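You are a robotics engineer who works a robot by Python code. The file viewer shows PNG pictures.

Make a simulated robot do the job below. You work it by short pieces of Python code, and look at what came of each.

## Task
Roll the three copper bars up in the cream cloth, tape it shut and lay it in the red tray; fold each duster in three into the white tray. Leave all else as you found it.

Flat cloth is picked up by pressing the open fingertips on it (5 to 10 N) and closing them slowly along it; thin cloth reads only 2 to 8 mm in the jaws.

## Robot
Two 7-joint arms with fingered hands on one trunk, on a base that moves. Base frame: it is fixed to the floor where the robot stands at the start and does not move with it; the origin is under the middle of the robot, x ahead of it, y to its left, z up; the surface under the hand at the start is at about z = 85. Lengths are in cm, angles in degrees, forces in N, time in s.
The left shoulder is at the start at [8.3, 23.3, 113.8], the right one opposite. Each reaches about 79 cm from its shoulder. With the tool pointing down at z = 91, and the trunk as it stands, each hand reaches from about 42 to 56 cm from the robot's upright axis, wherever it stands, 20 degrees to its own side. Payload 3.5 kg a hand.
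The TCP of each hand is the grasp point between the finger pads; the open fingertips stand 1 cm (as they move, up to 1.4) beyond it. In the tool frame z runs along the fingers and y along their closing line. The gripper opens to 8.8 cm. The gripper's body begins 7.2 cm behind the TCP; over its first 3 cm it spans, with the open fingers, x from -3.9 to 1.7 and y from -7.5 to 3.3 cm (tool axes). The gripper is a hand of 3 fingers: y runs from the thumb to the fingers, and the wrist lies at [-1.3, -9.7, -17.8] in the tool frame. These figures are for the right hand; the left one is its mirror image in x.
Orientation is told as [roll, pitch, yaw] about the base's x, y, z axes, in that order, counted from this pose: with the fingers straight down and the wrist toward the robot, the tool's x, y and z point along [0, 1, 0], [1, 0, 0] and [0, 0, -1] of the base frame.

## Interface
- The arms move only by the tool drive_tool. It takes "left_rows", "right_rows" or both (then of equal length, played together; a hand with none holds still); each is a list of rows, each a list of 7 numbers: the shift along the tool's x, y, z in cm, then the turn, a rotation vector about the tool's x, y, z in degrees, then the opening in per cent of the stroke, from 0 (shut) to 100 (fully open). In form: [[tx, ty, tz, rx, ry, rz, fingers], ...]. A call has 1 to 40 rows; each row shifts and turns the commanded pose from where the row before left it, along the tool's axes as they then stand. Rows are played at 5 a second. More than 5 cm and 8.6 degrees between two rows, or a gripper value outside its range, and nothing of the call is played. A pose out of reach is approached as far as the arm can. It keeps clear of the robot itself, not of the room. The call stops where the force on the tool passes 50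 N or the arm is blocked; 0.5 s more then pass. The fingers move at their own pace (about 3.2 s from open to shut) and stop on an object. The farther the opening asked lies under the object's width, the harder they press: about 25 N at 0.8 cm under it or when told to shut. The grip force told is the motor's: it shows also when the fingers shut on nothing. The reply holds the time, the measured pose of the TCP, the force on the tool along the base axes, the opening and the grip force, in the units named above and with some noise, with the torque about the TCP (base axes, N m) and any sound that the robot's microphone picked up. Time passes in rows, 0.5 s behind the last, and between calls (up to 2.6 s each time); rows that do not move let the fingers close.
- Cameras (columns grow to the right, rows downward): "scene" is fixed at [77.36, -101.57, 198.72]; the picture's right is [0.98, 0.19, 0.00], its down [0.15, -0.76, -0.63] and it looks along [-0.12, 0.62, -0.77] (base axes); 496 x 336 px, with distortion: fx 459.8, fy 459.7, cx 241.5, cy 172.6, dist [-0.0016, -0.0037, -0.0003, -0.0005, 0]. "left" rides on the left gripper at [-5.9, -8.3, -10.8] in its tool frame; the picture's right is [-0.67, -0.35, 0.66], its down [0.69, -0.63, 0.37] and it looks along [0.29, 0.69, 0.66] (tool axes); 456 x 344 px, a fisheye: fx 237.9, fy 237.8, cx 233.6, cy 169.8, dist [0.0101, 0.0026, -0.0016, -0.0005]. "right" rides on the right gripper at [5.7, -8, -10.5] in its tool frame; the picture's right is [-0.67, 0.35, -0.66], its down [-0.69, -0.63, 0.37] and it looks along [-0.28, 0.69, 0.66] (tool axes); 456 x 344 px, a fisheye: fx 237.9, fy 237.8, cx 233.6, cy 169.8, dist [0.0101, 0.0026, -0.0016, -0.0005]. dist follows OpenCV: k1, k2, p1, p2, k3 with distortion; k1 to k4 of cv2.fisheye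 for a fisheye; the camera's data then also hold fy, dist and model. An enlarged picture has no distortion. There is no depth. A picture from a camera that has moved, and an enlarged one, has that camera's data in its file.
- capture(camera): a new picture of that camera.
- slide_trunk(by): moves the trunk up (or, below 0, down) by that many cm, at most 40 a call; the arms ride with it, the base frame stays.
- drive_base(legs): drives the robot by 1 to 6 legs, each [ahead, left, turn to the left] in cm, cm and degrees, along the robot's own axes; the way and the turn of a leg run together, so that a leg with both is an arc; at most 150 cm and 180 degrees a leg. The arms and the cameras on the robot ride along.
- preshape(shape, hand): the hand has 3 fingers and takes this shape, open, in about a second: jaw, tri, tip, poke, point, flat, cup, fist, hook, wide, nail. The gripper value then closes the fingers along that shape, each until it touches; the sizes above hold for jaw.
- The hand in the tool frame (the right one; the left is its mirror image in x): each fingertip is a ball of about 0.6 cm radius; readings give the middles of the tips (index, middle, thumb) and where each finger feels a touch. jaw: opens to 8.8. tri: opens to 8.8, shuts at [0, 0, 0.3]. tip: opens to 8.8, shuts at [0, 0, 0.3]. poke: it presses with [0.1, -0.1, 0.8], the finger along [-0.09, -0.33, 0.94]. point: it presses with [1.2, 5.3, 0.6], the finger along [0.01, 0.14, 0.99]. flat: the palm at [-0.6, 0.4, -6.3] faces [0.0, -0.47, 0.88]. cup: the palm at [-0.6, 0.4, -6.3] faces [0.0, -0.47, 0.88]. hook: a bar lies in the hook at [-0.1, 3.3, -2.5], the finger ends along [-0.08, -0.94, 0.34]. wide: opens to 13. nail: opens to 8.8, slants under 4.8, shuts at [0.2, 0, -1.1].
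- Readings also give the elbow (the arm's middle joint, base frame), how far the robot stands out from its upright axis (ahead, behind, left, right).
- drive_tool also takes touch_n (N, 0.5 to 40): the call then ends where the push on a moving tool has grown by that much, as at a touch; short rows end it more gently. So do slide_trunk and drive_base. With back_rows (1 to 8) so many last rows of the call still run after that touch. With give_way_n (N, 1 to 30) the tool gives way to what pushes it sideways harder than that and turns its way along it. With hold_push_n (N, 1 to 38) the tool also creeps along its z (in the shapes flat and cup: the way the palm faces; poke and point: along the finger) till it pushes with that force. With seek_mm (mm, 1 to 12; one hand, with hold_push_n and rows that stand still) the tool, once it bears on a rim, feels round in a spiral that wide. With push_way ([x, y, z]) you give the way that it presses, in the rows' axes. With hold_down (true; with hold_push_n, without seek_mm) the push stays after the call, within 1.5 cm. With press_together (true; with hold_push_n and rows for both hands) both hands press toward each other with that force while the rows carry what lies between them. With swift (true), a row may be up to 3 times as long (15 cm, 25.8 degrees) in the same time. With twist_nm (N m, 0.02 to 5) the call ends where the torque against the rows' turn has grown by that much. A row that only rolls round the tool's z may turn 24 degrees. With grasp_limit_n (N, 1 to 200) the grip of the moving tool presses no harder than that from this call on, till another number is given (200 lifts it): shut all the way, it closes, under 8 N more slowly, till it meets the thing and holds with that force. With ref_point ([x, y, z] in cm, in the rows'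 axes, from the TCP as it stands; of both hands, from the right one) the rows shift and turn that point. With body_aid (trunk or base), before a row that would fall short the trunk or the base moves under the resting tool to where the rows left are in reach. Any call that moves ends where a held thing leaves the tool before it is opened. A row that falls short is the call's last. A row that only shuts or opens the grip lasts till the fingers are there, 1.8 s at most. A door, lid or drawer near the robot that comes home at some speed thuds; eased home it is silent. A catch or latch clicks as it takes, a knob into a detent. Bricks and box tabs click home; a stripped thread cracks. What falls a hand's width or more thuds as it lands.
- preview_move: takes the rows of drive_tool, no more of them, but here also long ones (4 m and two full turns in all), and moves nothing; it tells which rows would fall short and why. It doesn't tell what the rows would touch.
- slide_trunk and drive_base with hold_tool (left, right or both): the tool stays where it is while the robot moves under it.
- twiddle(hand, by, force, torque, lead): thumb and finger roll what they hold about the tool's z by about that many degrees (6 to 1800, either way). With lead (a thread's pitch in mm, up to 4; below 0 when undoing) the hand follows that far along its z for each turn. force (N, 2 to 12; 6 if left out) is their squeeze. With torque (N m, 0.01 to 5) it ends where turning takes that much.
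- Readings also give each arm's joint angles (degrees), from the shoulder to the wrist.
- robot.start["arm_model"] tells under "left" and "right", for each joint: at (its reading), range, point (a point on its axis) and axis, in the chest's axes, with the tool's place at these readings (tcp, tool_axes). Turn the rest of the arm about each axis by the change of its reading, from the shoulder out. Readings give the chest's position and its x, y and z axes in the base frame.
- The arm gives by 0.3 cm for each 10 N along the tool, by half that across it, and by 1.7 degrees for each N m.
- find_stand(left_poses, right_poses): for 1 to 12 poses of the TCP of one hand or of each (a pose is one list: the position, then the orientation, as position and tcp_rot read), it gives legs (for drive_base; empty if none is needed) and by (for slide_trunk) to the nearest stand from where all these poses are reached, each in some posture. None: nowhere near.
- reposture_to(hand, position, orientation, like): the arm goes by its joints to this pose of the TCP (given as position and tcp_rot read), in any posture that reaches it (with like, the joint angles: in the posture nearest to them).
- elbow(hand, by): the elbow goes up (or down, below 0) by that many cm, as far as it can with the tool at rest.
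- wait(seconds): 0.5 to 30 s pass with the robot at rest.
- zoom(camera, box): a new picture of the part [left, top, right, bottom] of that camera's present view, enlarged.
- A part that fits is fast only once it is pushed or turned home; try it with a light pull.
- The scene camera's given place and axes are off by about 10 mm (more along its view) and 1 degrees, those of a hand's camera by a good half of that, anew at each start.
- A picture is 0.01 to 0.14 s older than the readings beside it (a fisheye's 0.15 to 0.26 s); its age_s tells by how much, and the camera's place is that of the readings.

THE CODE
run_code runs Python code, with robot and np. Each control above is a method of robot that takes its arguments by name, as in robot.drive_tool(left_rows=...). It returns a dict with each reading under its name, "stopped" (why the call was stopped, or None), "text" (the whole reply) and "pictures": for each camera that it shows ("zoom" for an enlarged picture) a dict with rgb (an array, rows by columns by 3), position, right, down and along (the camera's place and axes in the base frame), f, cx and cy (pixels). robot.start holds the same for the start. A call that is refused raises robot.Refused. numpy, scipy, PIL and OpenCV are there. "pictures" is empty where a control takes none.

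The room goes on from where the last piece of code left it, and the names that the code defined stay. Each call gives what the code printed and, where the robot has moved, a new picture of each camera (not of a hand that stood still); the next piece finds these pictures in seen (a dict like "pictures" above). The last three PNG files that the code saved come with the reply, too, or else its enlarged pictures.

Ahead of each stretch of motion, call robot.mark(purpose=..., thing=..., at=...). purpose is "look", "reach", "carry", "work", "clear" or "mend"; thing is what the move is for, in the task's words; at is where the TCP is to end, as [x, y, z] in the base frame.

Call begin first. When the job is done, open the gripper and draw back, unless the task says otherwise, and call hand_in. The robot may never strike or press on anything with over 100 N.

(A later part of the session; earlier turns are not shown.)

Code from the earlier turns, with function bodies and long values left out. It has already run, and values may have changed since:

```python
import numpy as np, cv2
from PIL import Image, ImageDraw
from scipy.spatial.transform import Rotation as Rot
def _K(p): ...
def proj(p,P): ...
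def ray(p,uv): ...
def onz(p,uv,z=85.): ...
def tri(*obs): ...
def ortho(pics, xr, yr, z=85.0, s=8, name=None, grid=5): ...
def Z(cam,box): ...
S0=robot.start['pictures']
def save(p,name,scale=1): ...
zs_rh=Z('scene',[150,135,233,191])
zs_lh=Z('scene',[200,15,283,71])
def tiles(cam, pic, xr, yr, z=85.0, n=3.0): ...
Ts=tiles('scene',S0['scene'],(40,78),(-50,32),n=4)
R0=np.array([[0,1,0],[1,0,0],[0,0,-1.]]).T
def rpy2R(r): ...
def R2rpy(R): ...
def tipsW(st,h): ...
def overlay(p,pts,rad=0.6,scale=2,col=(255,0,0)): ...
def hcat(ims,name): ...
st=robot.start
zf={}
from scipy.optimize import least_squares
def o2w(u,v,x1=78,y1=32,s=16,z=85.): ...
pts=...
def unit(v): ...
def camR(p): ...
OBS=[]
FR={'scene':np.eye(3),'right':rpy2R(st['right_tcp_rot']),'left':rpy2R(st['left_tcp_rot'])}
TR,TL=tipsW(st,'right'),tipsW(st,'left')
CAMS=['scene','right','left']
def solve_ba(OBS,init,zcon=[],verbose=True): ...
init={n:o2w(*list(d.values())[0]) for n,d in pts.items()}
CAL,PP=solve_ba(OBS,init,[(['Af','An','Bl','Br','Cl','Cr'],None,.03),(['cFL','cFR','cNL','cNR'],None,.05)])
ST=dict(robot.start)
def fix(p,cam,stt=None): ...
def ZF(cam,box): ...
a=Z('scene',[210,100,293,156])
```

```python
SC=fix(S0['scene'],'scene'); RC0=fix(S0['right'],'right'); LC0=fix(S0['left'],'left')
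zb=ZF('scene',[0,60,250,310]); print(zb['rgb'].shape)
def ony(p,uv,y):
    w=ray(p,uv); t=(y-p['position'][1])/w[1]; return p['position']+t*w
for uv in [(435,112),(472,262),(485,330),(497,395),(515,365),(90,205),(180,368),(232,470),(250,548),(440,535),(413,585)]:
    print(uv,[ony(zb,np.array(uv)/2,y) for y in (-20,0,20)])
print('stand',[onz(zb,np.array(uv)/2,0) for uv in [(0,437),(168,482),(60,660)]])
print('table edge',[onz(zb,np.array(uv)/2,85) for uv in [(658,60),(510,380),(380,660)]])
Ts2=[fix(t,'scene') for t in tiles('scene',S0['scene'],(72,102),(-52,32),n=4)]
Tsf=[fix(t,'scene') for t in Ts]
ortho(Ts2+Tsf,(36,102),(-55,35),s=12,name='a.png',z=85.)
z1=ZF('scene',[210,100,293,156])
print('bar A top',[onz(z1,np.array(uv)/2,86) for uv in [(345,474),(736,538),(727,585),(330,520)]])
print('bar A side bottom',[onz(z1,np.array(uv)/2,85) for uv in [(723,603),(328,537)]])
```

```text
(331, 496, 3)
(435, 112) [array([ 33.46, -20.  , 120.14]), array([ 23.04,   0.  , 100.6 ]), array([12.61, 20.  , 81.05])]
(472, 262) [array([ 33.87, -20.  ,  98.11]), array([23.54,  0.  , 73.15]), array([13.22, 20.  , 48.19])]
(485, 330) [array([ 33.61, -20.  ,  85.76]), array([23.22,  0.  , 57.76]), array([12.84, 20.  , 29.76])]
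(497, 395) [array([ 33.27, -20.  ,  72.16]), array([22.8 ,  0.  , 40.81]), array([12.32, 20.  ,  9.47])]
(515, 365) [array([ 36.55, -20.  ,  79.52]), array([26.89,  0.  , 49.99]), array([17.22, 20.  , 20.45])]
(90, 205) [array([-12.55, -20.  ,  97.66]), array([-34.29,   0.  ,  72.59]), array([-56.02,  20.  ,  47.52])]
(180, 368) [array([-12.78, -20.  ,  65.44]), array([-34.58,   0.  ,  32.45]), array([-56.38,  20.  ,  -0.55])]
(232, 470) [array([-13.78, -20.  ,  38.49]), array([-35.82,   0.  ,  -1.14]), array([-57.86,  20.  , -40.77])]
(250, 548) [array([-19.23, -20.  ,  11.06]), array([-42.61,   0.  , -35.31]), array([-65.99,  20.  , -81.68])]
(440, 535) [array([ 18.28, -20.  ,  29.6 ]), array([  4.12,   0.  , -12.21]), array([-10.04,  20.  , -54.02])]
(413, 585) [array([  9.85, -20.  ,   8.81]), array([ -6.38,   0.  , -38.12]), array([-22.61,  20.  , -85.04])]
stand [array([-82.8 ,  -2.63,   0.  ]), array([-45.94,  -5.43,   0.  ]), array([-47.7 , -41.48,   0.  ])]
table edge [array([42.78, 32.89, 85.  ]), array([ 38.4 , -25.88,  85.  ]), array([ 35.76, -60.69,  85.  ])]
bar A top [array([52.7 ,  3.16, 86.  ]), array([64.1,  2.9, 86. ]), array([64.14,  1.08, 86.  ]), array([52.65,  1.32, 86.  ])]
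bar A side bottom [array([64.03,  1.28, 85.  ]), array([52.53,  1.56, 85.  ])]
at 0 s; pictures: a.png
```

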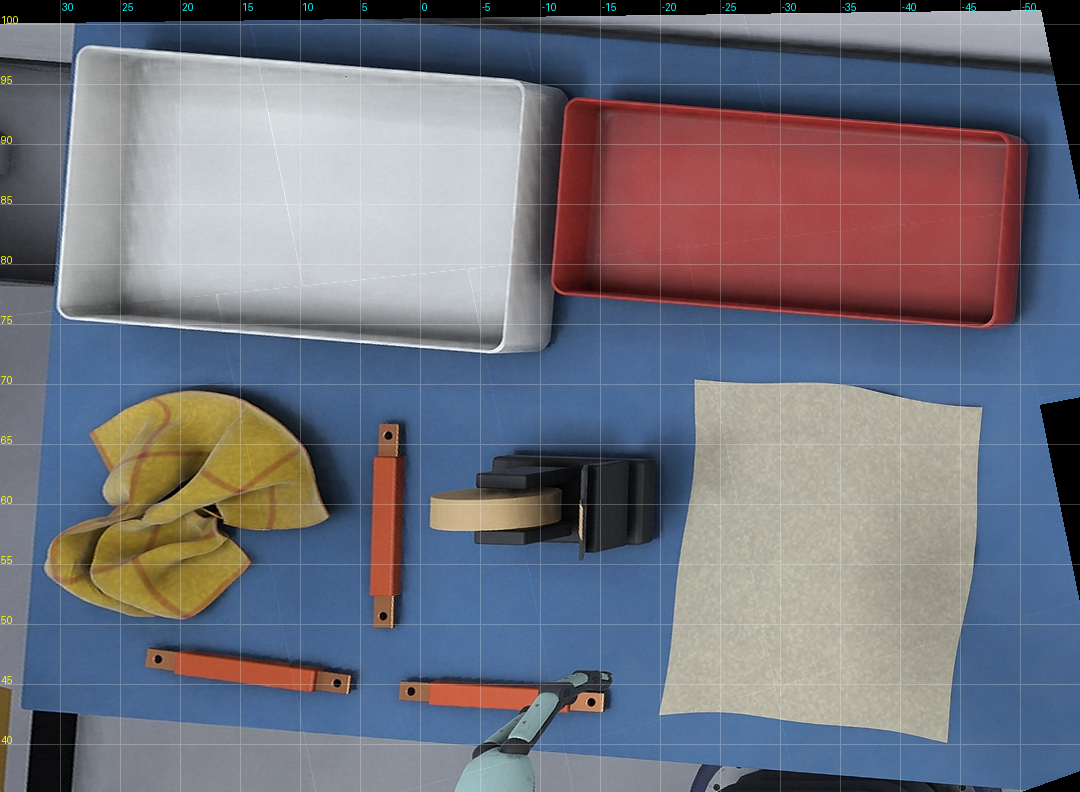

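```python
AM=robot.start['arm_model']
def _rod(a,t):
    K=np.array([[0,-a[2],a[1]],[a[2],0,-a[0]],[-a[1],a[0],0]]); return np.eye(3)+np.sin(t)*K+(1-np.cos(t))*K@K
_A={h:dict(at=np.array(AM[h]['at']),rg=np.array(AM[h]['range']),pt=np.array(AM[h]['point']),ax=np.array([unit(a) for a in AM[h]['axis']]),tcp=np.array(AM[h]['tcp']),R=np.array(AM[h]['tool_axes']).T) for h in AM}
def fk(h,q,chest):
    m=_A[h]; R=np.array(chest[1]); t=np.array(chest[0]); P=[];A=[]
    for i in range(7):
        P.append(R@m['pt'][i]+t); A.append(R@m['ax'][i])
        Ri=_rod(m['ax'][i],np.radians(q[i]-m['at'][i])); t=t+R@(m['pt'][i]-Ri@m['pt'][i]); R=R@Ri
    return R@m['tcp']+t,R@m['R'],np.array(P),np.array(A)
def chest_of(s): return (np.array(s['chest position']),np.array(s['chest axes']).T)
def ik(h,p,R,chest,q0,it=60,margin=3):
    m=_A[h]; q=np.array(q0,float); lo,hi=m['rg'][:,0]+margin,m['rg'][:,1]-margin
    for k in range(it):
        x,Rx,P,A=fk(h,q,chest); e=np.r_[p-x,20*Rot.from_matrix(R@Rx.T).as_rotvec()]
        if np.linalg.norm(e)<.02: break
        J=np.vstack([np.cross(A,x-P).T,20*A.T]); W=np.ones(7)
        for _ in range(2):
            Jw=J*W; dq=np.degrees(Jw.T@np.linalg.solve(Jw@Jw.T+1.0*np.eye(6),e))
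            W[((q<=lo+1e-6)&(dq<0))|((q>=hi-1e-6)&(dq>0))]=0
        n=np.abs(dq).max()
        if n>15: dq*=15/n
        q=np.clip(q+dq,lo,hi)
    return q,np.linalg.norm(e)
CH=chest_of(ST)
for h in ['left','right']:
    print(fk(h,ST[h+'_joint angles'],CH)[0],ST[h+'_position']); print(fk(h,ST[h+'_joint angles'],CH)[2])
def reach(h,p,rpy,chest,seeds=None):
    seeds=seeds or [ST[h+'_joint angles']]
    best=None
    for s in seeds:
        q,e=ik(h,np.array(p,float),rpy2R(rpy),chest,s)
        if best is None or e<best[1]: best=(q,e)
        if e<.1: break
    return best
for dz in [0,-10,-18]:
    ch=(CH[0]+[0,0,dz],CH[1])
    for pitch in [-35,-20,0,20,40]:
        for h,y in [('left',8),('right',-8)]:
            ok=[x for x in range(26,90,3) if reach(h,[x,y,86],[0,pitch,0],ch)[1]<.1]
            print(dz,pitch,h,(ok[0],ok[-1]) if ok else None,end=' | ')
        print()
```

```text
[ 53.11  11.56 113.6 ] [53.49, 11.53, 113.26]
[[  6.01  17.3  111.87]
 [  8.31  23.34 113.77]
 [ 15.61  28.38 115.53]
 [ 33.93  37.83 120.78]
 [ 38.71  30.52 124.72]
 [ 43.37  12.85 131.36]
 [ 46.69  12.85 126.97]]
[ 45.98 -31.53 108.67] [46.35, -31.58, 108.41]
[[  6.01 -17.3  111.88]
 [  8.03 -23.67 112.74]
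 [  9.54 -32.36 114.71]
 [ 15.69 -51.93 120.34]
 [ 23.53 -47.09 123.03]
 [ 36.2  -32.75 126.41]
 [ 39.53 -32.76 122.03]]
0 -35 left (35, 80) | 0 -35 right (80, 80) | 
0 -20 left (38, 77) | 0 -20 right (65, 77) | 
0 0 left (38, 74) | 0 0 right (38, 74) | 
0 20 left (32, 68) | 0 20 right (32, 65) | 
0 40 left (26, 59) | 0 40 right (26, 56) | 
-10 -35 left (44, 83) | -10 -35 right (77, 83) | 
-10 -20 left (44, 80) | -10 -20 right (50, 80) | 
-10 0 left (41, 74) | -10 0 right (41, 74) | 
-10 20 left (32, 68) | -10 20 right (32, 65) | 
-10 40 left (26, 59) | -10 40 right (26, 56) | 
-18 -35 left (47, 83) | -18 -35 right (68, 83) | 
-18 -20 left (44, 80) | -18 -20 right (44, 80) | 
-18 0 left (38, 74) | -18 0 right (38, 74) | 
-18 20 left (29, 65) | -18 20 right (29, 65) | 
-18 40 left (26, 59) | -18 40 right (26, 53) |
at 0 s; pictures: none, as the robot has not moved
```

```python
rng=np.random.default_rng(0)
def allsol(h,p,rpy,chest,n=40):
    out=[]
    for i in range(n):
        q0=rng.uniform(_A[h]['rg'][:,0],_A[h]['rg'][:,1]); q0[:4]=np.array(ST[h+'_joint angles'][:4])+rng.normal(0,25,4)
        q,e=ik(h,np.array(p,float),rpy2R(rpy),chest,q0)
        if e<.1: out.append(q)
    return np.array(out)
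ch=(CH[0]+[0,0,-8],CH[1])
for h,y in [('left',8),('right',-8)]:
    for rpy in [[0,0,0],[0,-30,0]]:
        s=allsol(h,[52,y,87],rpy,ch,30); print(h,rpy)
        s=s[np.lexsort((s[:,2],np.sign(s[:,5])))]
        for q in s[::2]: print(np.round(q),fk(h,q,ch)[2][3].round())
```

```text
left [0, 0, 0]
[ 146.   31. -144.  113.   77.  -32.  128.] [ 30.  21. 128.]
[ 144.   34. -141.  113.   78.  -36.  127.] [ 30.  23. 127.]
[110.  53. -97. 114.  83. -80. 118.] [ 35.  35. 114.]
[ 98.  53. -83. 114.  84. -91. 116.] [ 35.  37. 110.]
[ 93.  52. -76. 114.  84. -97. 116.] [ 35.  37. 107.]
[  75.   44.  -53.  113.   84. -117.  113.] [35. 36. 98.]
[ 140.   39. -135.  113. -123.   44.  -79.] [ 31.  26. 126.]
[ 118.   51. -107.  114. -137.   71. -100.] [ 34.  34. 118.]
[ 111.   53.  -98.  114. -141.   79. -107.] [ 35.  35. 115.]
[  91.   51.  -73.  114. -157.   99. -125.] [ 35.  37. 106.]
[ 54.  16. -22. 112. 131. 150. 158.] [31. 26. 85.]
left [0, -30, 0]
[ 123.   41. -124.  127.   53.  -95.  167.] [ 35.  29. 119.]
[  73.   48.  -70.  128.   46. -115.  128.] [34. 38. 98.]
[  70.   46.  -66.  128.   44. -116.  125.] [33. 38. 96.]
[  48.   31.  -43.  127.   31. -115.   97.] [28. 34. 85.]
[  35.   10.  -27.  126.   15. -106.   68.] [22. 26. 78.]
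[ 29.  -3. -20. 126.   5. -99.  50.] [19. 20. 76.]
[  44.   26.  -38.  127.  132.  113. -165.] [27. 32. 82.]
[  42.   23.  -36.  126.  131.  112. -168.] [26. 31. 81.]
[ 29.  -4. -20. 126. 125.  98. 169.] [18. 19. 76.]
right [0, 0, 0]
[ 146.   31. -144.  113.   77.  -32.  128.] [ 30. -21. 128.]
[  88.   51.  -70.  114.   84. -102.  115.] [ 35. -37. 105.]
[  79.   46.  -58.  114.   84. -113.  114.] [ 35. -37. 100.]
[  66.   36.  -41.  113.   83. -130.  111.] [ 34. -34.  93.]
[  48.  -19.    2.  112.   29. -141.   56.] [ 24. -11.  82.]
[ 146.   31. -144.  113. -120.   33.  -69.] [ 30. -22. 128.]
[ 115.   52. -103.  114. -139.   75. -103.] [ 34. -34. 116.]
[  96.   53.  -80.  114. -152.   93. -120.] [ 35. -37. 109.]
[  92.   52.  -75.  114. -156.   98. -124.] [ 35. -37. 107.]
[  88.   51.  -71.  114. -159.  102. -128.] [ 35. -37. 105.]
[ 49.  -5.  -7. 112. 106. 151. 133.] [ 27. -17.  82.]
right [0, -30, 0]
[  76.   48.  -73.  128.   46. -115.  131.] [ 34. -38.  99.]
[  56.   38.  -51.  127.   37. -116.  110.] [ 31. -36.  89.]
[  35.   10.  -27.  126.   15. -106.   68.] [ 22. -26.  78.]
[ 28.  -7. -18. 125.   3. -96.  45.] [ 18. -18.  76.]
[  63.   43.  -58.  127.  143.  116. -140.] [ 32. -37.  92.]
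[  52.   34.  -46.  127.  137.  116. -154.] [ 29. -35.  87.]
[ 29.  -4. -20. 126. 125.  98. 169.] [ 18. -19.  76.]
at 0 s; pictures: none, as the robot has not moved
```

```python
from scipy.interpolate import PchipInterpolator
GRIP={'left':100.,'right':100.}
LOG=[]
def upd(r,show=True):
    for k,v in r.items():
        if k not in('pictures','text'): ST[k]=v
    ST['text']=r['text']; LOG.append({k:v for k,v in r.items() if k!='pictures'})
    if show: status(r)
    return r
def status(r=None):
    r=r or ST
    print('t',r.get('time'),'stopped:',r.get('stopped'),'| base',ST['robot x, y, heading'])
    for h in ['left','right']:
        print(' ',h[0],ST[h+'_position'],ST[h+'_tcp_rot'],'F',ST[h+'_ft_force'],'open',ST[h+'_opening'],'grip',ST[h+'_grip_force'],'q',np.round(ST[h+'_joint angles']).astype(int).tolist())
    known=('time','left_','right_','trunk travel','robot x','stands out','chest ')
    for l in r.get('text','').split('\n'):
        if l and (not l.startswith(known) or 'touch' in l): print('  >',l)
def pose(h): return np.array(ST[h+'_position'],float),rpy2R(ST[h+'_tcp_rot'])
def asR(r): r=np.array(r,float); return r if r.shape==(3,3) else rpy2R(r)
def YP(yaw,pitch=0,roll=0): return rpy2R([roll,pitch,yaw])
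def plan(wps,v=3.5,w=7.,n=None,ease=True,start=None,lin=False):
    # wps: {hand:[(p,R,g),...]} same number of points for each hand; None keeps the value
    K={}
    for h,L in wps.items():
        p,R=(start or {}).get(h,pose(h))[:2]; g=GRIP[h]; K[h]=[(p,R,g)]
        for a in L:
            p=p if a[0] is None else np.array(a[0],float); R=R if a[1] is None else asR(a[1]); g=g if len(a)<3 or a[2] is None else a[2]
            K[h].append((p,R,g))
    m=len(next(iter(K.values()))); vs=np.broadcast_to(v,(m-1,)); T=[0]
    for i in range(1,m):
        T.append(T[-1]+max([0.3]+[max(np.linalg.norm(k[i][0]-k[i-1][0])/vs[i-1],np.degrees(Rot.from_matrix(k[i][1]@k[i-1][1].T).magnitude())/w,abs(k[i][2]-k[i-1][2])/7.) for k in K.values()]))
    T=np.array(T); N=n or max(1,int(np.ceil(T[-1]+(1.5 if ease and T[-1]>1.5 else 0))))
    while True:
        if ease and N>3:
            sp=np.minimum(1,np.minimum(np.arange(N)+.8,N-np.arange(N)-.4)/2.); s=np.cumsum(sp)/sp.sum()*T[-1]
        else: s=np.arange(1,N+1)/N*T[-1]
        out={}; ok=True
        for h,k in K.items():
            Pp=np.array([a[0] for a in k]); P=np.array([np.interp(s,T,Pp[:,j]) for j in range(3)]).T if lin else PchipInterpolator(T,Pp)(s)
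            G=np.interp(s,T,[a[2] for a in k]); Rs=[]
            for t in s:
                i=min(np.searchsorted(T,t,side='right')-1,m-2); f=(t-T[i])/(T[i+1]-T[i])
                Rs.append(k[i][1]@Rot.from_rotvec(f*Rot.from_matrix(k[i][1].T@k[i+1][1]).as_rotvec()).as_matrix())
            out[h]=list(zip(P,Rs,G)); rows=torows(k[0],out[h])
            if max(np.linalg.norm(r[:3]) for r in rows)>4.95 or max(np.linalg.norm(r[3:6]) for r in rows)>8.5: ok=False
        if ok: return out
        N+=1
def torows(s,L):
    p,R=s[0],s[1]; rows=[]
    for p2,R2,g in L:
        rows.append([float(x) for x in list(R.T@(p2-p))+list(np.degrees(Rot.from_matrix(R.T@R2).as_rotvec()))+[np.clip(g,0,100)]]); p,R=p2,R2
    return rows
def check(tr):
    kw={h+'_rows':torows(pose(h),L[:40]) for h,L in tr.items()}
    t=robot.preview_move(**kw)['text']; print('preview(%d rows):'%len(next(iter(tr.values()))),t); return t
def run(tr,hold=0,show=True,**kw):
    tr={h:list(L)+[L[-1]]*hold for h,L in tr.items()}
    rows={h:torows(pose(h),L) for h,L in tr.items()}; N=len(next(iter(rows.values())))
    for i in range(0,N,40):
        r=robot.drive_tool(**{h+'_rows':R[i:i+40] for h,R in rows.items()},**kw)
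        for h in rows: GRIP[h]=rows[h][i:i+40][-1][6]
        upd(r,show and (i+40>=N or r['stopped'] is not None))
        if r['stopped']: break
    return r
def go(wps,v=3.5,w=7.,n=None,hold=0,ease=True,lin=False,**kw): return run(plan(wps,v,w,n,ease,lin=lin),hold,**kw)
def mark(p,t,at): robot.mark(purpose=p,thing=t,at=[float(round(a,1)) for a in at])
def cap(cam):
    r=robot.capture(camera=cam); return fix(r['pictures'][cam],cam)
def pct(cm): return cm/8.8*100
UP=np.array([0,0,1.])
def mid(a,b): return (PP[a]+PP[b])/2
def ang(a,b): d=PP[a]-PP[b]; return np.degrees(np.arctan2(d[1],d[0]))
barB=mid('Bl','Br'); barC=mid('Cl','Cr'); barA=mid('Af','An')
yB=ang('Bl','Br')-90; yC=ang('Cl','Cr')-90; yA=ang('Af','An')
print(barB,yB,barC,yC,barA,yA)
tr=plan({'left':[([barB[0],barB[1],95],YP(yB),55),([barB[0],barB[1],89],None,55)]})
check(tr)
def chest_at(bx,by,hd,ch0=None):
    c,R=ch0 or CH; b0=np.array([-0.16,-0.06,0]); Rz=Rot.from_euler('z',hd-0.1,degrees=True).as_matrix()
    return (Rz@(c-b0)+[bx,by,0],Rz@R)
ch=chest_at(1.6,-27.9,-6)
for p,rpy in [(barC,[0,0,yC]),(barA,[0,0,yA+90]),(barA,[0,0,yA-90]),([50,-33,86],[0,0,-6])]:
    q,e=reach('left',[p[0],p[1],86],rpy,ch); print(rpy,q.round(),e)
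```

```text
[46.29 13.68 85.7 ] -7.672995764708617 [44.16 -7.33 85.7 ] -3.284656664113882 [58.29  2.24 85.7 ] -1.7434019072569944
preview(10 rows): every row is in reach
left fingertips at the last pose, as now bent (base frame): [[51.0, 12.6, 88.9], [51.3, 14.0, 88.8], [41.3, 14.4, 89.0]]
[0, 0, np.float64(-3.284656664113882)] [  16.   48.  -13.  141.   66. -117.   88.] 0.019084461493894644
[0, 0, np.float64(88.256598092743)] [ 118.   51. -141.   90.  119.  -81.  169.] 0.006339263574422694
[0, 0, np.float64(-91.743401907257)] [  47.   58.  -20.   69.  134. -109.  -42.] 0.00015554440593414144
[0, 0, -6] [  78.   32.  -73.  109.   72. -110.  127.] 0.01655527041605208
at 0 s; pictures: scene
```

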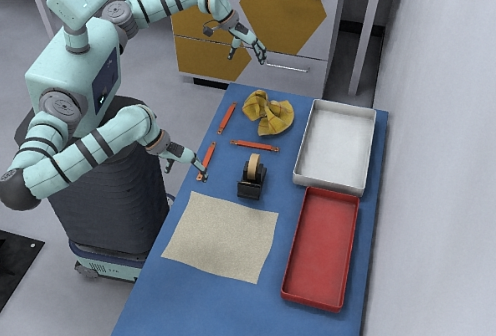

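```python
mark('reach','copper bar',[barB[0],barB[1],86.3])
r=go({'left':[([barB[0]+.5,barB[1],96],YP(yB),60),([barB[0],barB[1],89.5],None,48)]},v=3.0)
print(ST['left_fingertips'])
def view(cam,P,half=10,name=None,pts=None,scale=2,pic=None):
    pic=pic or cap(cam); P=np.array(P,float); c=proj(pic,P); h,w=pic['rgb'].shape[:2]
    k=half*pic['f']/np.linalg.norm(P-pic['position']); kx,ky=(k,k*h/w) if cam=='scene' else (k,k)
    kx=min(kx,w/2-1); ky=min(ky,h/2-1); c=np.clip(c,[kx,ky],[w-kx,h-ky])
    z=ZF(cam,[c[0]-kx,c[1]-ky,c[0]+kx,c[1]+ky])
    if name: overlay(z,[] if pts is None else pts,scale=scale).save(name)
    return z
L1=view('left',barB,12,'a.png',list(tipsW(ST,'left'))+[PP['Bl'],PP['Br']])
```

```text
t 3.2 stopped: None | base [-0.16, -0.06, 0.1]
  l [46.26, 13.79, 89.63] [0.1, -0.2, -7.5] F [2.0, -0.5, -0.3] open 4.19 grip 0.1 q [64, 60, -57, 130, 73, -102, 105]
  r [46.35, -31.54, 108.46] [0.0, -0.1, 0.1] F [0.0, -0.6, 1.0] open 8.76 grip 0.0 q [68, 99, -35, 124, -122, 90, -157]
  > left joints allow a turn about the tool's z of: [160.0, -40.0]
[[-0.47, 2.67, 0.26], [0.94, 2.71, 0.27], [-0.04, -2.68, 0.23]]
at 3 s; pictures: scene, left, a.png
```

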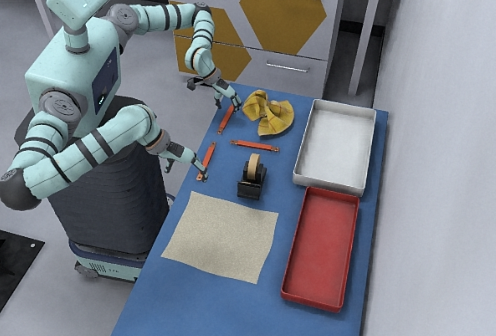

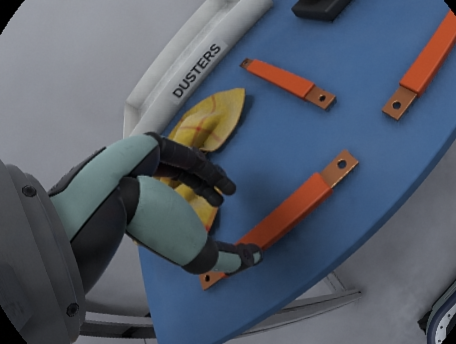

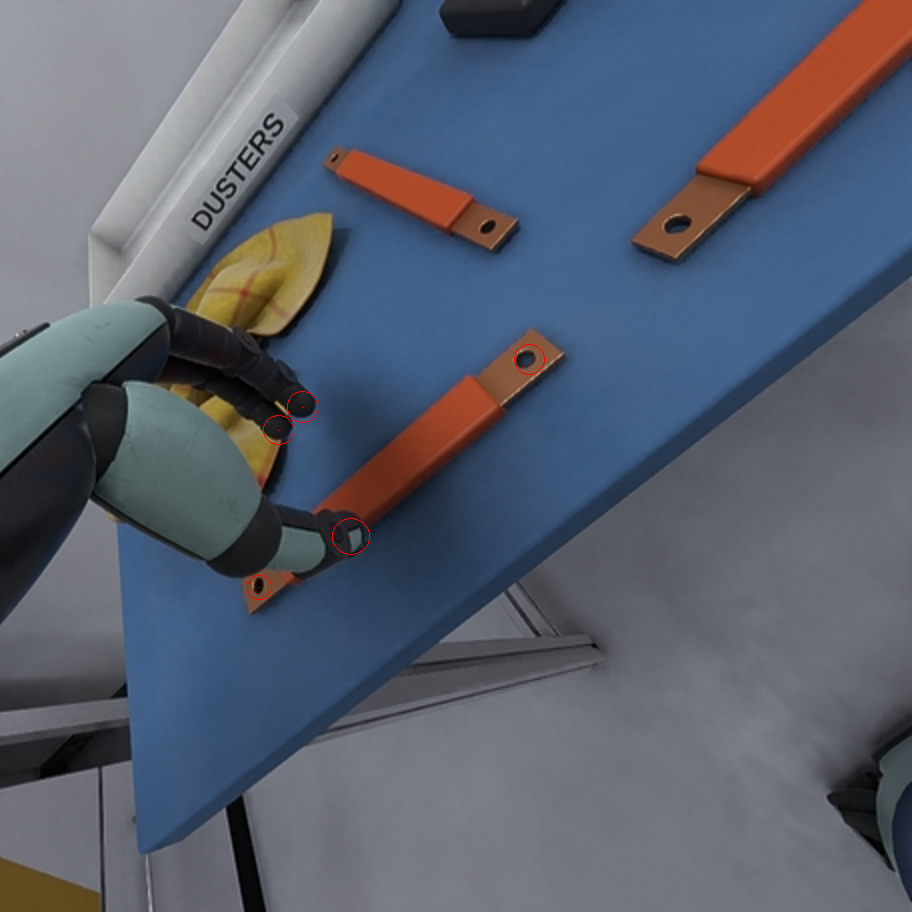

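```python
r=go({'left':[([barB[0],barB[1],86.6],None,42),([barB[0],barB[1],85.5],None,42)]},v=[1.5,.3],ease=False,touch_n=5)
print(ST['text'])
```

```text
t 5.7 stopped: stopped in row 6 (left hand): the force on the tool changed by as much as was asked; the commanded pose now lies on the row's line, as far along as the tool got | base [-0.16, -0.06, 0.1]
  l [46.26, 13.7, 85.99] [0.1, -0.1, -7.5] F [0.5, 0.2, 2.9] open 3.72 grip 0.1 q [59, 58, -59, 128, 65, -98, 104]
  r [46.35, -31.55, 108.45] [0.0, -0.1, 0.1] F [-0.2, -0.1, 1.8] open 8.76 grip 0.0 q [68, 99, -35, 124, -122, 90, -157]
  > left_touch: [-, -, [-0.3, -2.86, 1.03]]
  > left joints allow a turn about the tool's z of: [310.0, -40.0]
  > stopped in row 6 (left hand): the force on the tool changed by as much as was asked; the commanded pose now lies on the row's line, as far along as the tool got
time: 5.7
left_position: [46.26, 13.7, 85.99]
left_tcp_rot: [0.1, -0.1, -7.5]
left_ft_force: [0.5, 0.2, 2.9]
left_torque: [0.01, 0.17, 0.08]
left_opening: 3.72
left_grip_force: 0.1
left_shape: jaw
left_fingertips: [[-0.5, 2.48, 0.32], [0.97, 2.5, 0.34], [-0.04, -2.5, 0.39]]
left_touch: [-, -, [-0.3, -2.86, 1.03]]
left_joint angles: [59.4, 57.5, -58.8, 128.3, 65.4, -98.1, 103.5]
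left_elbow: [28.5, 43.9, 103.4]
right_position: [46.35, -31.55, 108.45]
right_tcp_rot: [0.0, -0.1, 0.1]
right_ft_force: [-0.2, -0.1, 1.8]
right_torque: [0.03, 0.07, 0.04]
right_opening: 8.76
right_grip_force: 0.0
right_shape: jaw
right_fingertips: [[0.39, 4.86, 0.22], [-0.9, 5.05, 0.26], [-0.05, -5.0, 0.13]]
right_joint angles: [68.3, 99.0, -34.7, 124.0, -121.7, 89.8, -156.9]
right_elbow: [15.8, -51.89, 120.3]
left joints allow a turn about the tool's z of: [310.0, -40.0]
trunk travel left (down, up): [-20.2, 25.2]
robot x, y, heading: [-0.16, -0.06, 0.1]
stands out: [53.0, 23.0, 50.0, 59.0]
chest position: [2.38, -0.07, 112.42]
chest axes: [[0.9853, 0.0001, -0.1706], [0.0, 1.0, 0.0006], [0.1706, -0.0006, 0.9853]]
stopped in row 6 (left hand): the force on the tool changed by as much as was asked; the commanded pose now lies on the row's line, as far along as the tool got
at 6 s; pictures: scene, left
```

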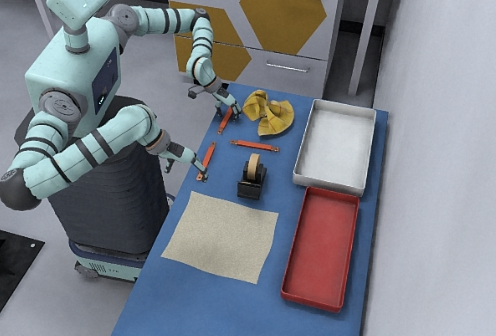

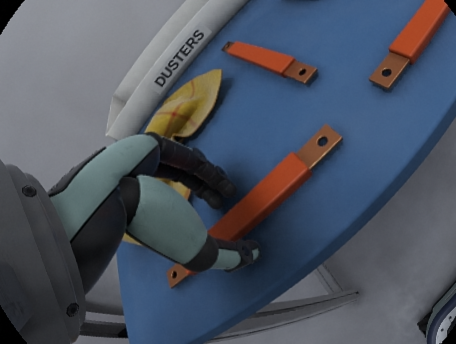

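```python
def grip(hs,g,rate=6.,extra=2,dz=0,**kw):
    if isinstance(hs,str): hs=[hs]
    g=g if isinstance(g,dict) else {h:g for h in hs}
    n=max(1,int(np.ceil(max(abs(g[h]-GRIP[h]) for h in hs)/rate)))
    tr={}
    for h in hs:
        p,R=pose(h); tr[h]=[(p+UP*dz,R,GRIP[h]+(g[h]-GRIP[h])*(i+1)/n) for i in range(n)]
    return run(tr,hold=extra,**kw)
r=grip('left',8,dz=0.05,extra=1,grasp_limit_n=15)
print(ST['left_fingertips'])
if 1.4<ST['left_opening']<2.4:
    mark('carry','copper bar',[49,-33,86.2])
    p,R=pose('left')
    r=go({'left':[(p+[0,0,3],None),(p+[1,-1,9],None)]},v=[1.5,3])
L2=view('left',pose('left')[0],12,'a.png')
```

```text
t 7.8 stopped: None | base [-0.16, -0.06, 0.1]
  l [46.27, 13.64, 86.06] [0.1, -0.2, -7.5] F [-1.4, 0.5, 0.3] open 1.75 grip 15.3 q [60, 57, -59, 128, 65, -98, 104]
  r [46.36, -31.55, 108.46] [0.0, -0.1, 0.1] F [-0.6, 0.3, 2.2] open 8.76 grip 0.1 q [68, 99, -35, 124, -122, 90, -157]
  > left_touch: [[-0.46, 1.09, 0.34], [1.04, 1.13, 0.3], [0.07, -0.76, 0.15]]
  > left joints allow a turn about the tool's z of: [310.0, -40.0]
[[-0.53, 1.43, 0.29], [0.99, 1.51, 0.37], [0.0, -1.19, 0.15]]
t 9.5 stopped: None | base [-0.16, -0.06, 0.1]
  l [47.24, 12.63, 95.04] [0.1, -0.2, -7.5] F [0.7, 1.9, 1.3] open 1.79 grip 15.0 q [73, 59, -54, 129, 85, -106, 107]
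  r [46.36, -31.54, 108.45] [0.0, 0.0, 0.1] F [1.3, -0.5, 1.9] open 8.76 grip 0.0 q [68, 99, -35, 124, -122, 90, -157]
  > left_touch: [[-0.46, 1.13, 0.33], [0.82, 1.01, 0.17], [0.06, -0.84, 0.15]]
  > left joints allow a turn about the tool's z of: [140.0, -40.0]
at 10 s; pictures: scene, left, a.png
```

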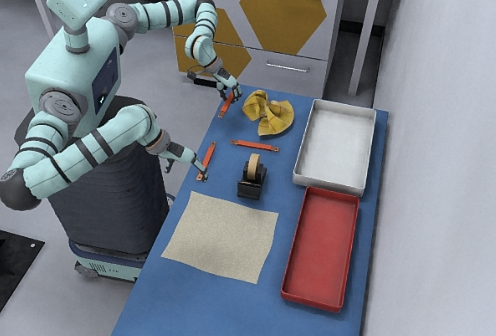

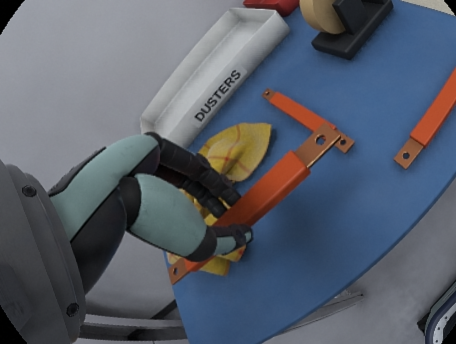

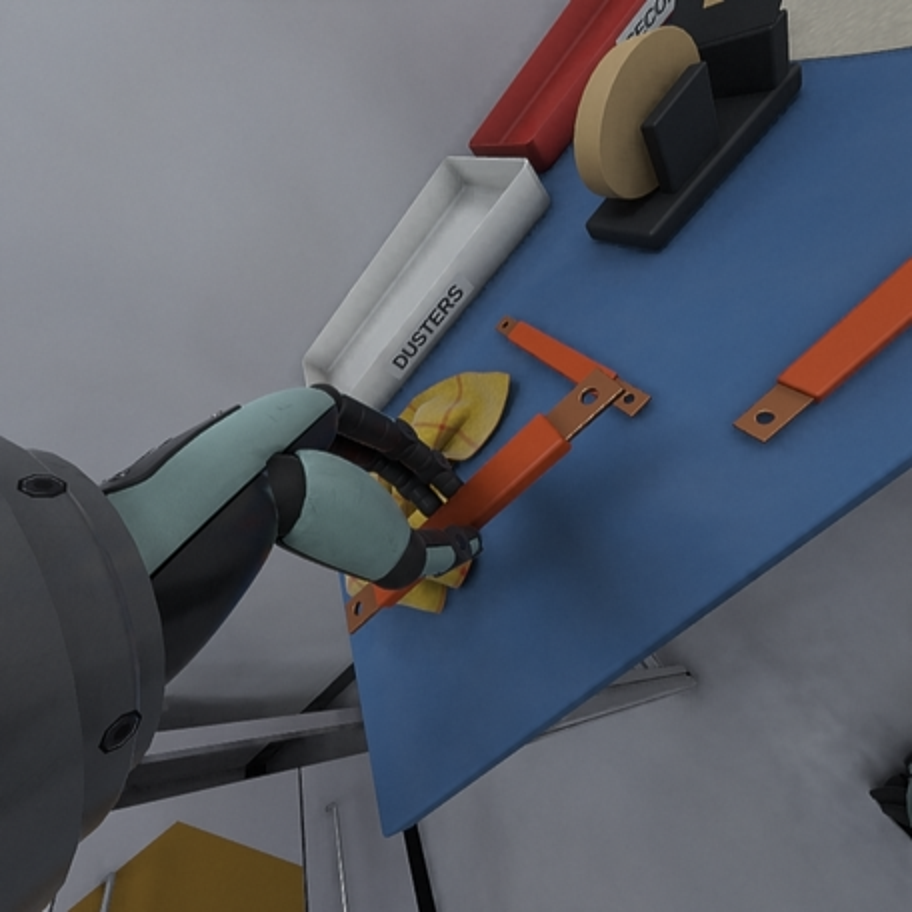

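```python
def drive_to(x,y,hd,**kw):
    bx,by,bh=ST['robot x, y, heading']; dth=hd-bh
    d=Rot.from_euler('z',-(bh+dth/2),degrees=True).apply([x-bx,y-by,0])
    return upd(robot.drive_base(legs=[[float(d[0]),float(d[1]),float(dth)]],**kw))
mark('carry','copper bar',[50,-20.3,95])
r=drive_to(1.6,-27.9,-6)
print(ST['chest position'],ST['stands out'])
RC1=cap('right')
za=view('right',[55,-82,86],18,'a.png',pic=RC1)
zb=view('right',[82,-82,86],18,'b.png',pic=RC1)
```

```text
t 11.9 stopped: None | base [1.8, -27.45, -6.4]
  l [49.93, -20.43, 95.08] [0.2, -0.1, -13.9] F [0.2, 0.8, -0.8] open 1.79 grip 15.3 q [73, 60, -54, 129, 85, -106, 107]
  r [44.17, -64.29, 108.4] [0.1, 0.0, -6.3] F [3.3, 1.6, 0.8] open 8.76 grip 0.1 q [68, 99, -35, 124, -122, 90, -157]
  > left_touch: [[-0.52, 1.15, 0.33], [0.89, 1.12, 0.19], [-0.04, -0.7, 0.09]]
[3.97, -28.13, 112.42] [53.0, 24.0, 49.0, 59.0]
at 12 s; pictures: scene, right, left, a.png, b.png
```

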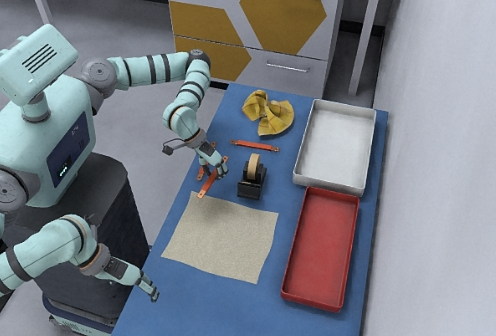

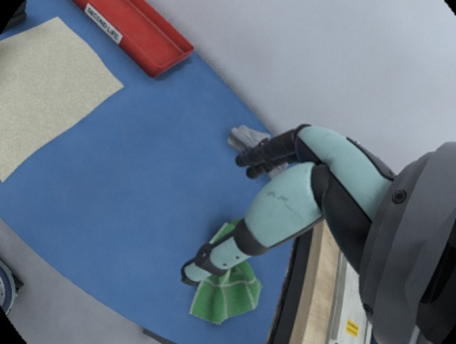

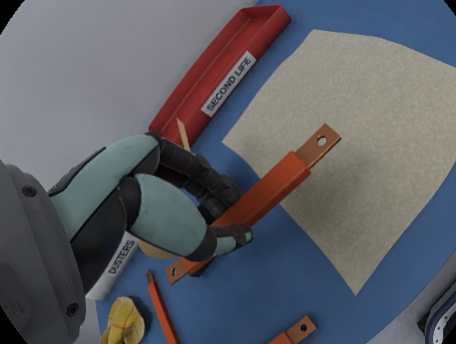

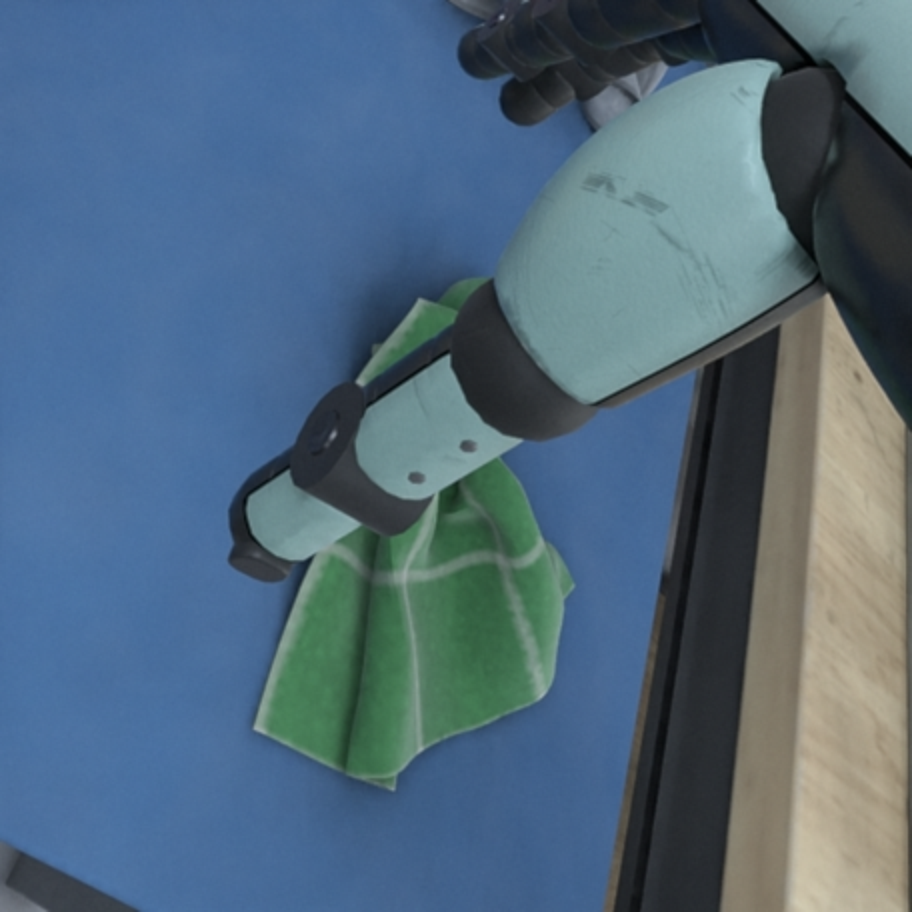

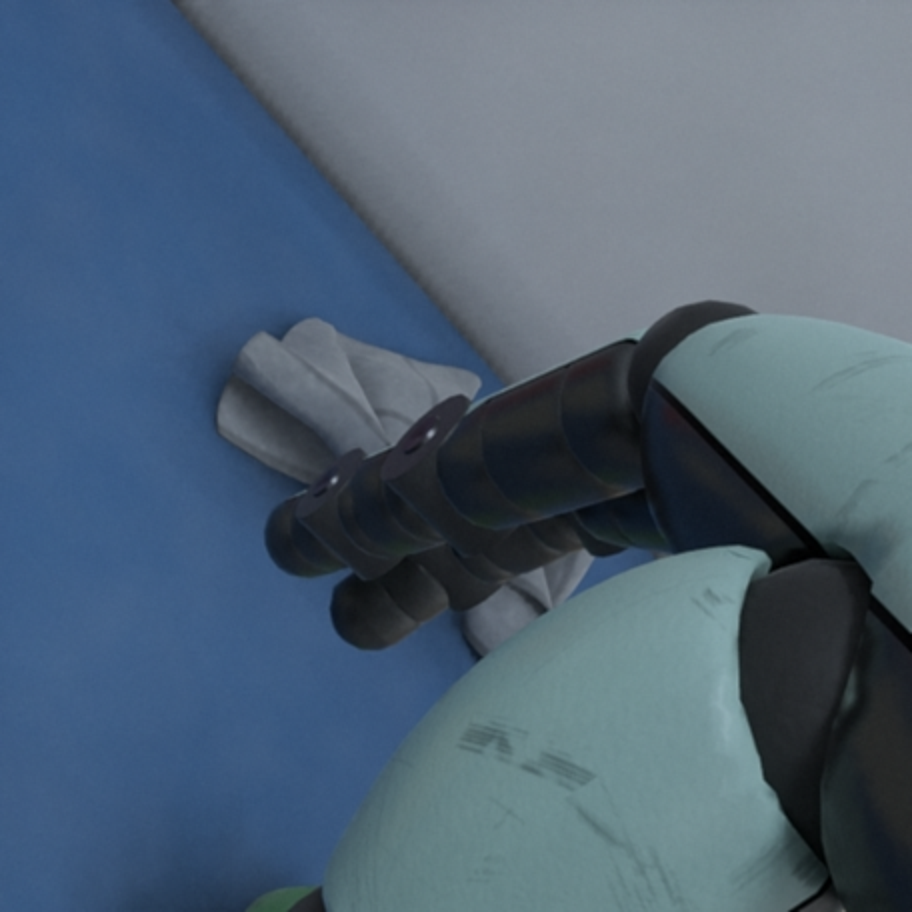

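```python
def top(cam,xr,yr,z=85.,s=16,n=3,name=None,grid=5,pic=None):
    pic=pic or cap(cam)
    T=[fix(t,cam) for t in tiles(cam,pic,xr,yr,z,n)]
    ortho([pic]+T,xr,yr,z,s,name,grid); return [pic]+T
def spots(name,xr,yr,s,pts,col=(255,0,255)):
    im=Image.open(name); D=ImageDraw.Draw(im)
    for P in pts:
        u,v=(yr[1]-P[1])*s,(xr[1]-P[0])*s; D.ellipse([u-3,v-3,u+3,v+3],outline=col)
    im.save(name)
T=top('left',(36,76),(-52,0),85.1,name='a.png',n=2); spots('a.png',(36,76),(-52,0),16,PP.values())
T2=top('right',(36,96),(-105,-25),85.1,s=12,name='b.png',n=2,pic=RC1); spots('b.png',(36,96),(-105,-25),12,PP.values())
zs=view('scene',pose('left')[0],14,'c.png',tipsW(ST,'left'))
```

```text
at 12 s; pictures: a.png, b.png, c.png
```

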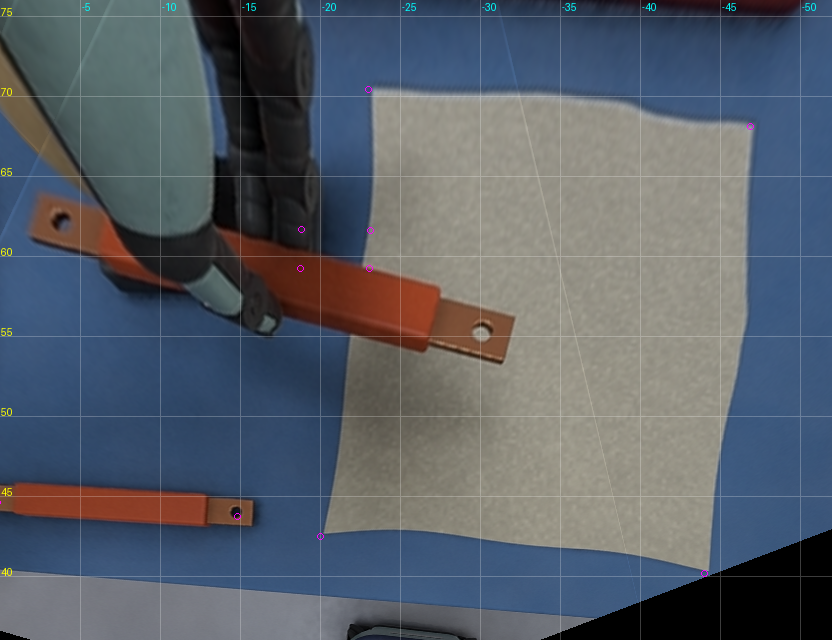

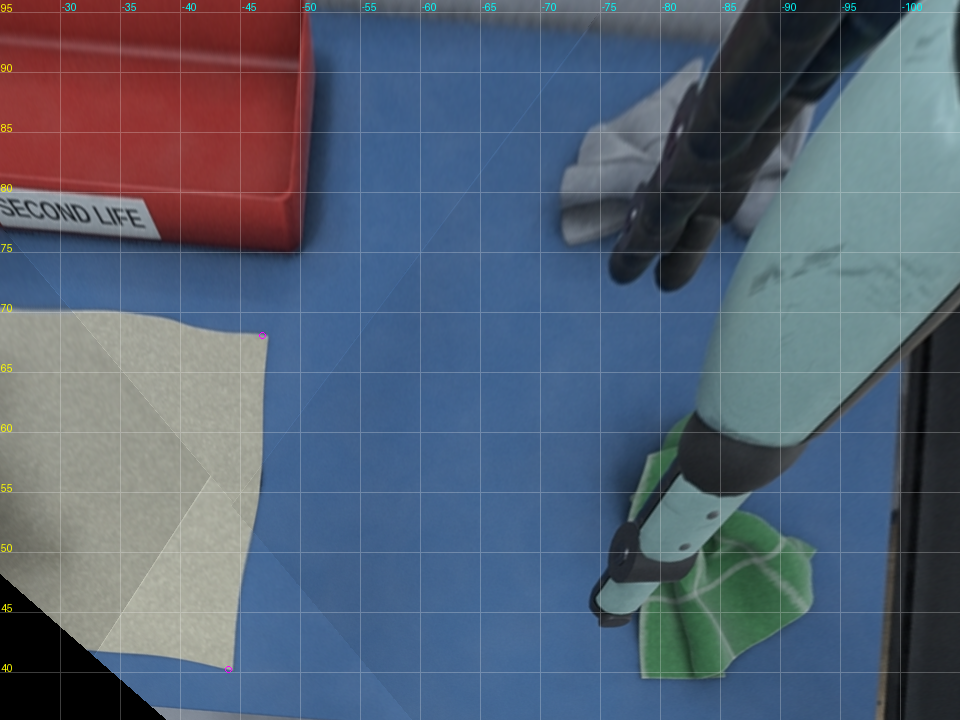

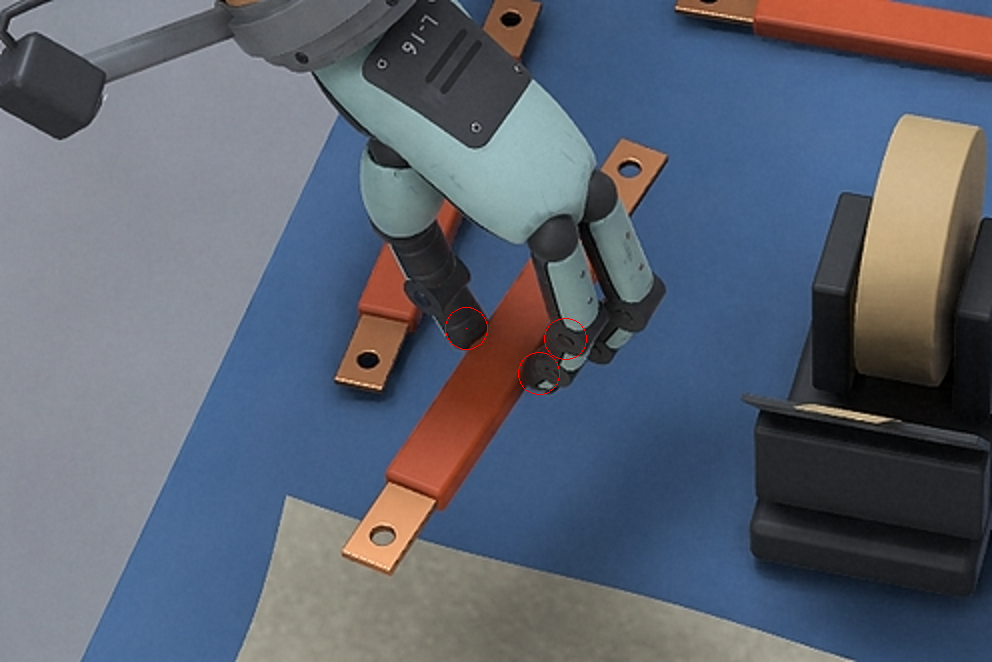

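```python
def triw(*obs):
    A=np.zeros((3,3)); b=np.zeros(3)
    for pos,w in obs:
        M=np.eye(3)-np.outer(w,w); A+=M; b+=M@pos
    X=np.linalg.solve(A,b); return X,np.array([np.linalg.norm(np.cross(X-p,w)) for p,w in obs])
def rz(p,uv,sc=2): return (p['position'],ray(p,(np.array(uv)+.5)/sc-.5))
def ro(p,uv,x1,y1,s,z): return (p['position'],unit(o2w(uv[0],uv[1],x1,y1,s,z)-p['position']))
p,R=pose('left')
for a,b in [((630,168),(61,220)),((382,535),(482,331))]:
    X,e=triw(rz(zs,a),ro(T[0],b,76,0,16,85.1)); print(X,e,R.T@(X-p))
CY=-5.7; U=np.array([np.cos(np.radians(CY)),np.sin(np.radians(CY)),0]); V=np.array([-U[1],U[0],0]); O=np.array([41.75,-32.3,0])
def C(s,v,z): return O+s*U+v*V+z*UP
CH=chest_of(ST)
def tryq(h,p,R,q0=None,ch=None):
    q,e=ik(h,np.array(p,float),asR(R),ch or chest_of(ST),q0 if q0 is not None else ST[h+'_joint angles']); return q,e
def YPt(yaw,tilt): return Rot.from_rotvec(V*np.radians(tilt)).as_matrix()@YP(CY+yaw)
for nm,s,v,z,yaw,tilt in [('pinch',2,9.5,86,45,0),('pull',-4.5,9.5,87,45,0),('over',5,9.5,89,45,35),('far',19,8.5,86,0,0),('farover',0,8.5,88,0,-25),('far90',20,9,86,90,0),('far90over',0,9,88,90,-35)]:
    for h,sg in [('left',1),('right',-1)]:
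        q,e=tryq(h,C(s,sg*v-(0 if nm=='pinch' else 5),z),YPt(-sg*yaw,tilt)); print(nm,h,q.round(),round(e,2))
```

```text
[ 52.07 -13.37  94.94] [0.08 0.08] [7.36 0.38 0.17]
[ 48.32 -27.67  94.82] [0.07 0.07] [-7.42  0.18  0.23]
pinch left [ 55.  57. -54. 129.  70. -76.  58.] 0.0
pinch right [  60.   60.  -60.  128. -150.   71. -162.] 0.0
pull left [ 59.  49. -61. 139.  67. -92.  79.] 0.01
pull right [  33.   63.  -33.  141. -151.   83. -169.] 0.93
over left [ 71.  41. -54.  94. 118. -94.  52.] 0.01
over right [  89.   68.  -85.  109.  -98.   63. -169.] 5.07
far left [ 74.  31. -61.  87.  64. -95.  99.] 0.0
far right [  74.   49.  -67.   96. -160.   82. -135.] 0.01
farover left [  62.   31.  -78.  134.   57. -152.  155.] 0.01
farover right [ 145.   -4. -144.  141. -161.   88.  -16.] 4.04
far90 left [ 76.  27. -49.  53. 119. -85. -34.] 0.01
far90 right [ 109.   35. -141.   55. -148.  -63.  -87.] 0.0
far90over left [ 64.  55. -69. 137.  49. -66.  21.] 0.0
far90over right [  97.   81. -110.  139. -161.   26. -169.] 3.13
at 12 s; pictures: none, as the robot has not moved
```

```python
tgt=C(12.55,0,86.3)
mark('carry','copper bar',tgt)
r=go({'left':[(C(12.3,1.5,90),YP(CY+.5)),(C(12.55,0,86.9),None)]},v=[3,1.5])
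r=go({'left':[(C(12.55,0,86.05),None)]},v=.25,ease=False,touch_n=5)
L2=view('left',pose('left')[0],12,'a.png')
```

```text
t 14.0 stopped: None | base [1.8, -27.43, -6.4]
  l [54.27, -33.49, 86.91] [-0.1, -0.1, -5.3] F [-1.7, 0.0, -0.7] open 1.79 grip 14.7 q [77, 30, -67, 100, 70, -108, 117]
  r [44.19, -64.14, 108.44] [0.0, 0.0, -6.2] F [3.3, 0.1, 0.1] open 8.76 grip 0.1 q [68, 99, -35, 124, -122, 90, -157]
  > left_touch: [[-0.56, 1.11, 0.35], [0.84, 1.14, 0.18], [0.04, -0.76, 0.18]]
  > left joints allow a turn about the tool's z of: [160.0, -40.0]
t 15.2 stopped: None | base [1.8, -27.43, -6.4]
  l [54.19, -33.53, 86.07] [-0.2, -0.2, -5.3] F [0.2, 1.9, 1.6] open 1.79 grip 15.2 q [76, 30, -67, 100, 69, -107, 117]
  r [44.17, -64.14, 108.45] [0.0, -0.1, -6.2] F [3.5, -0.3, -0.4] open 8.76 grip 0.1 q [68, 99, -35, 124, -122, 90, -157]
  > left_touch: [[-0.49, 1.08, 0.21], [0.88, 1.05, 0.16], [0.01, -0.84, 0.21]]
  > left joints allow a turn about the tool's z of: [160.0, -40.0]
at 15 s; pictures: scene, left, a.png
```

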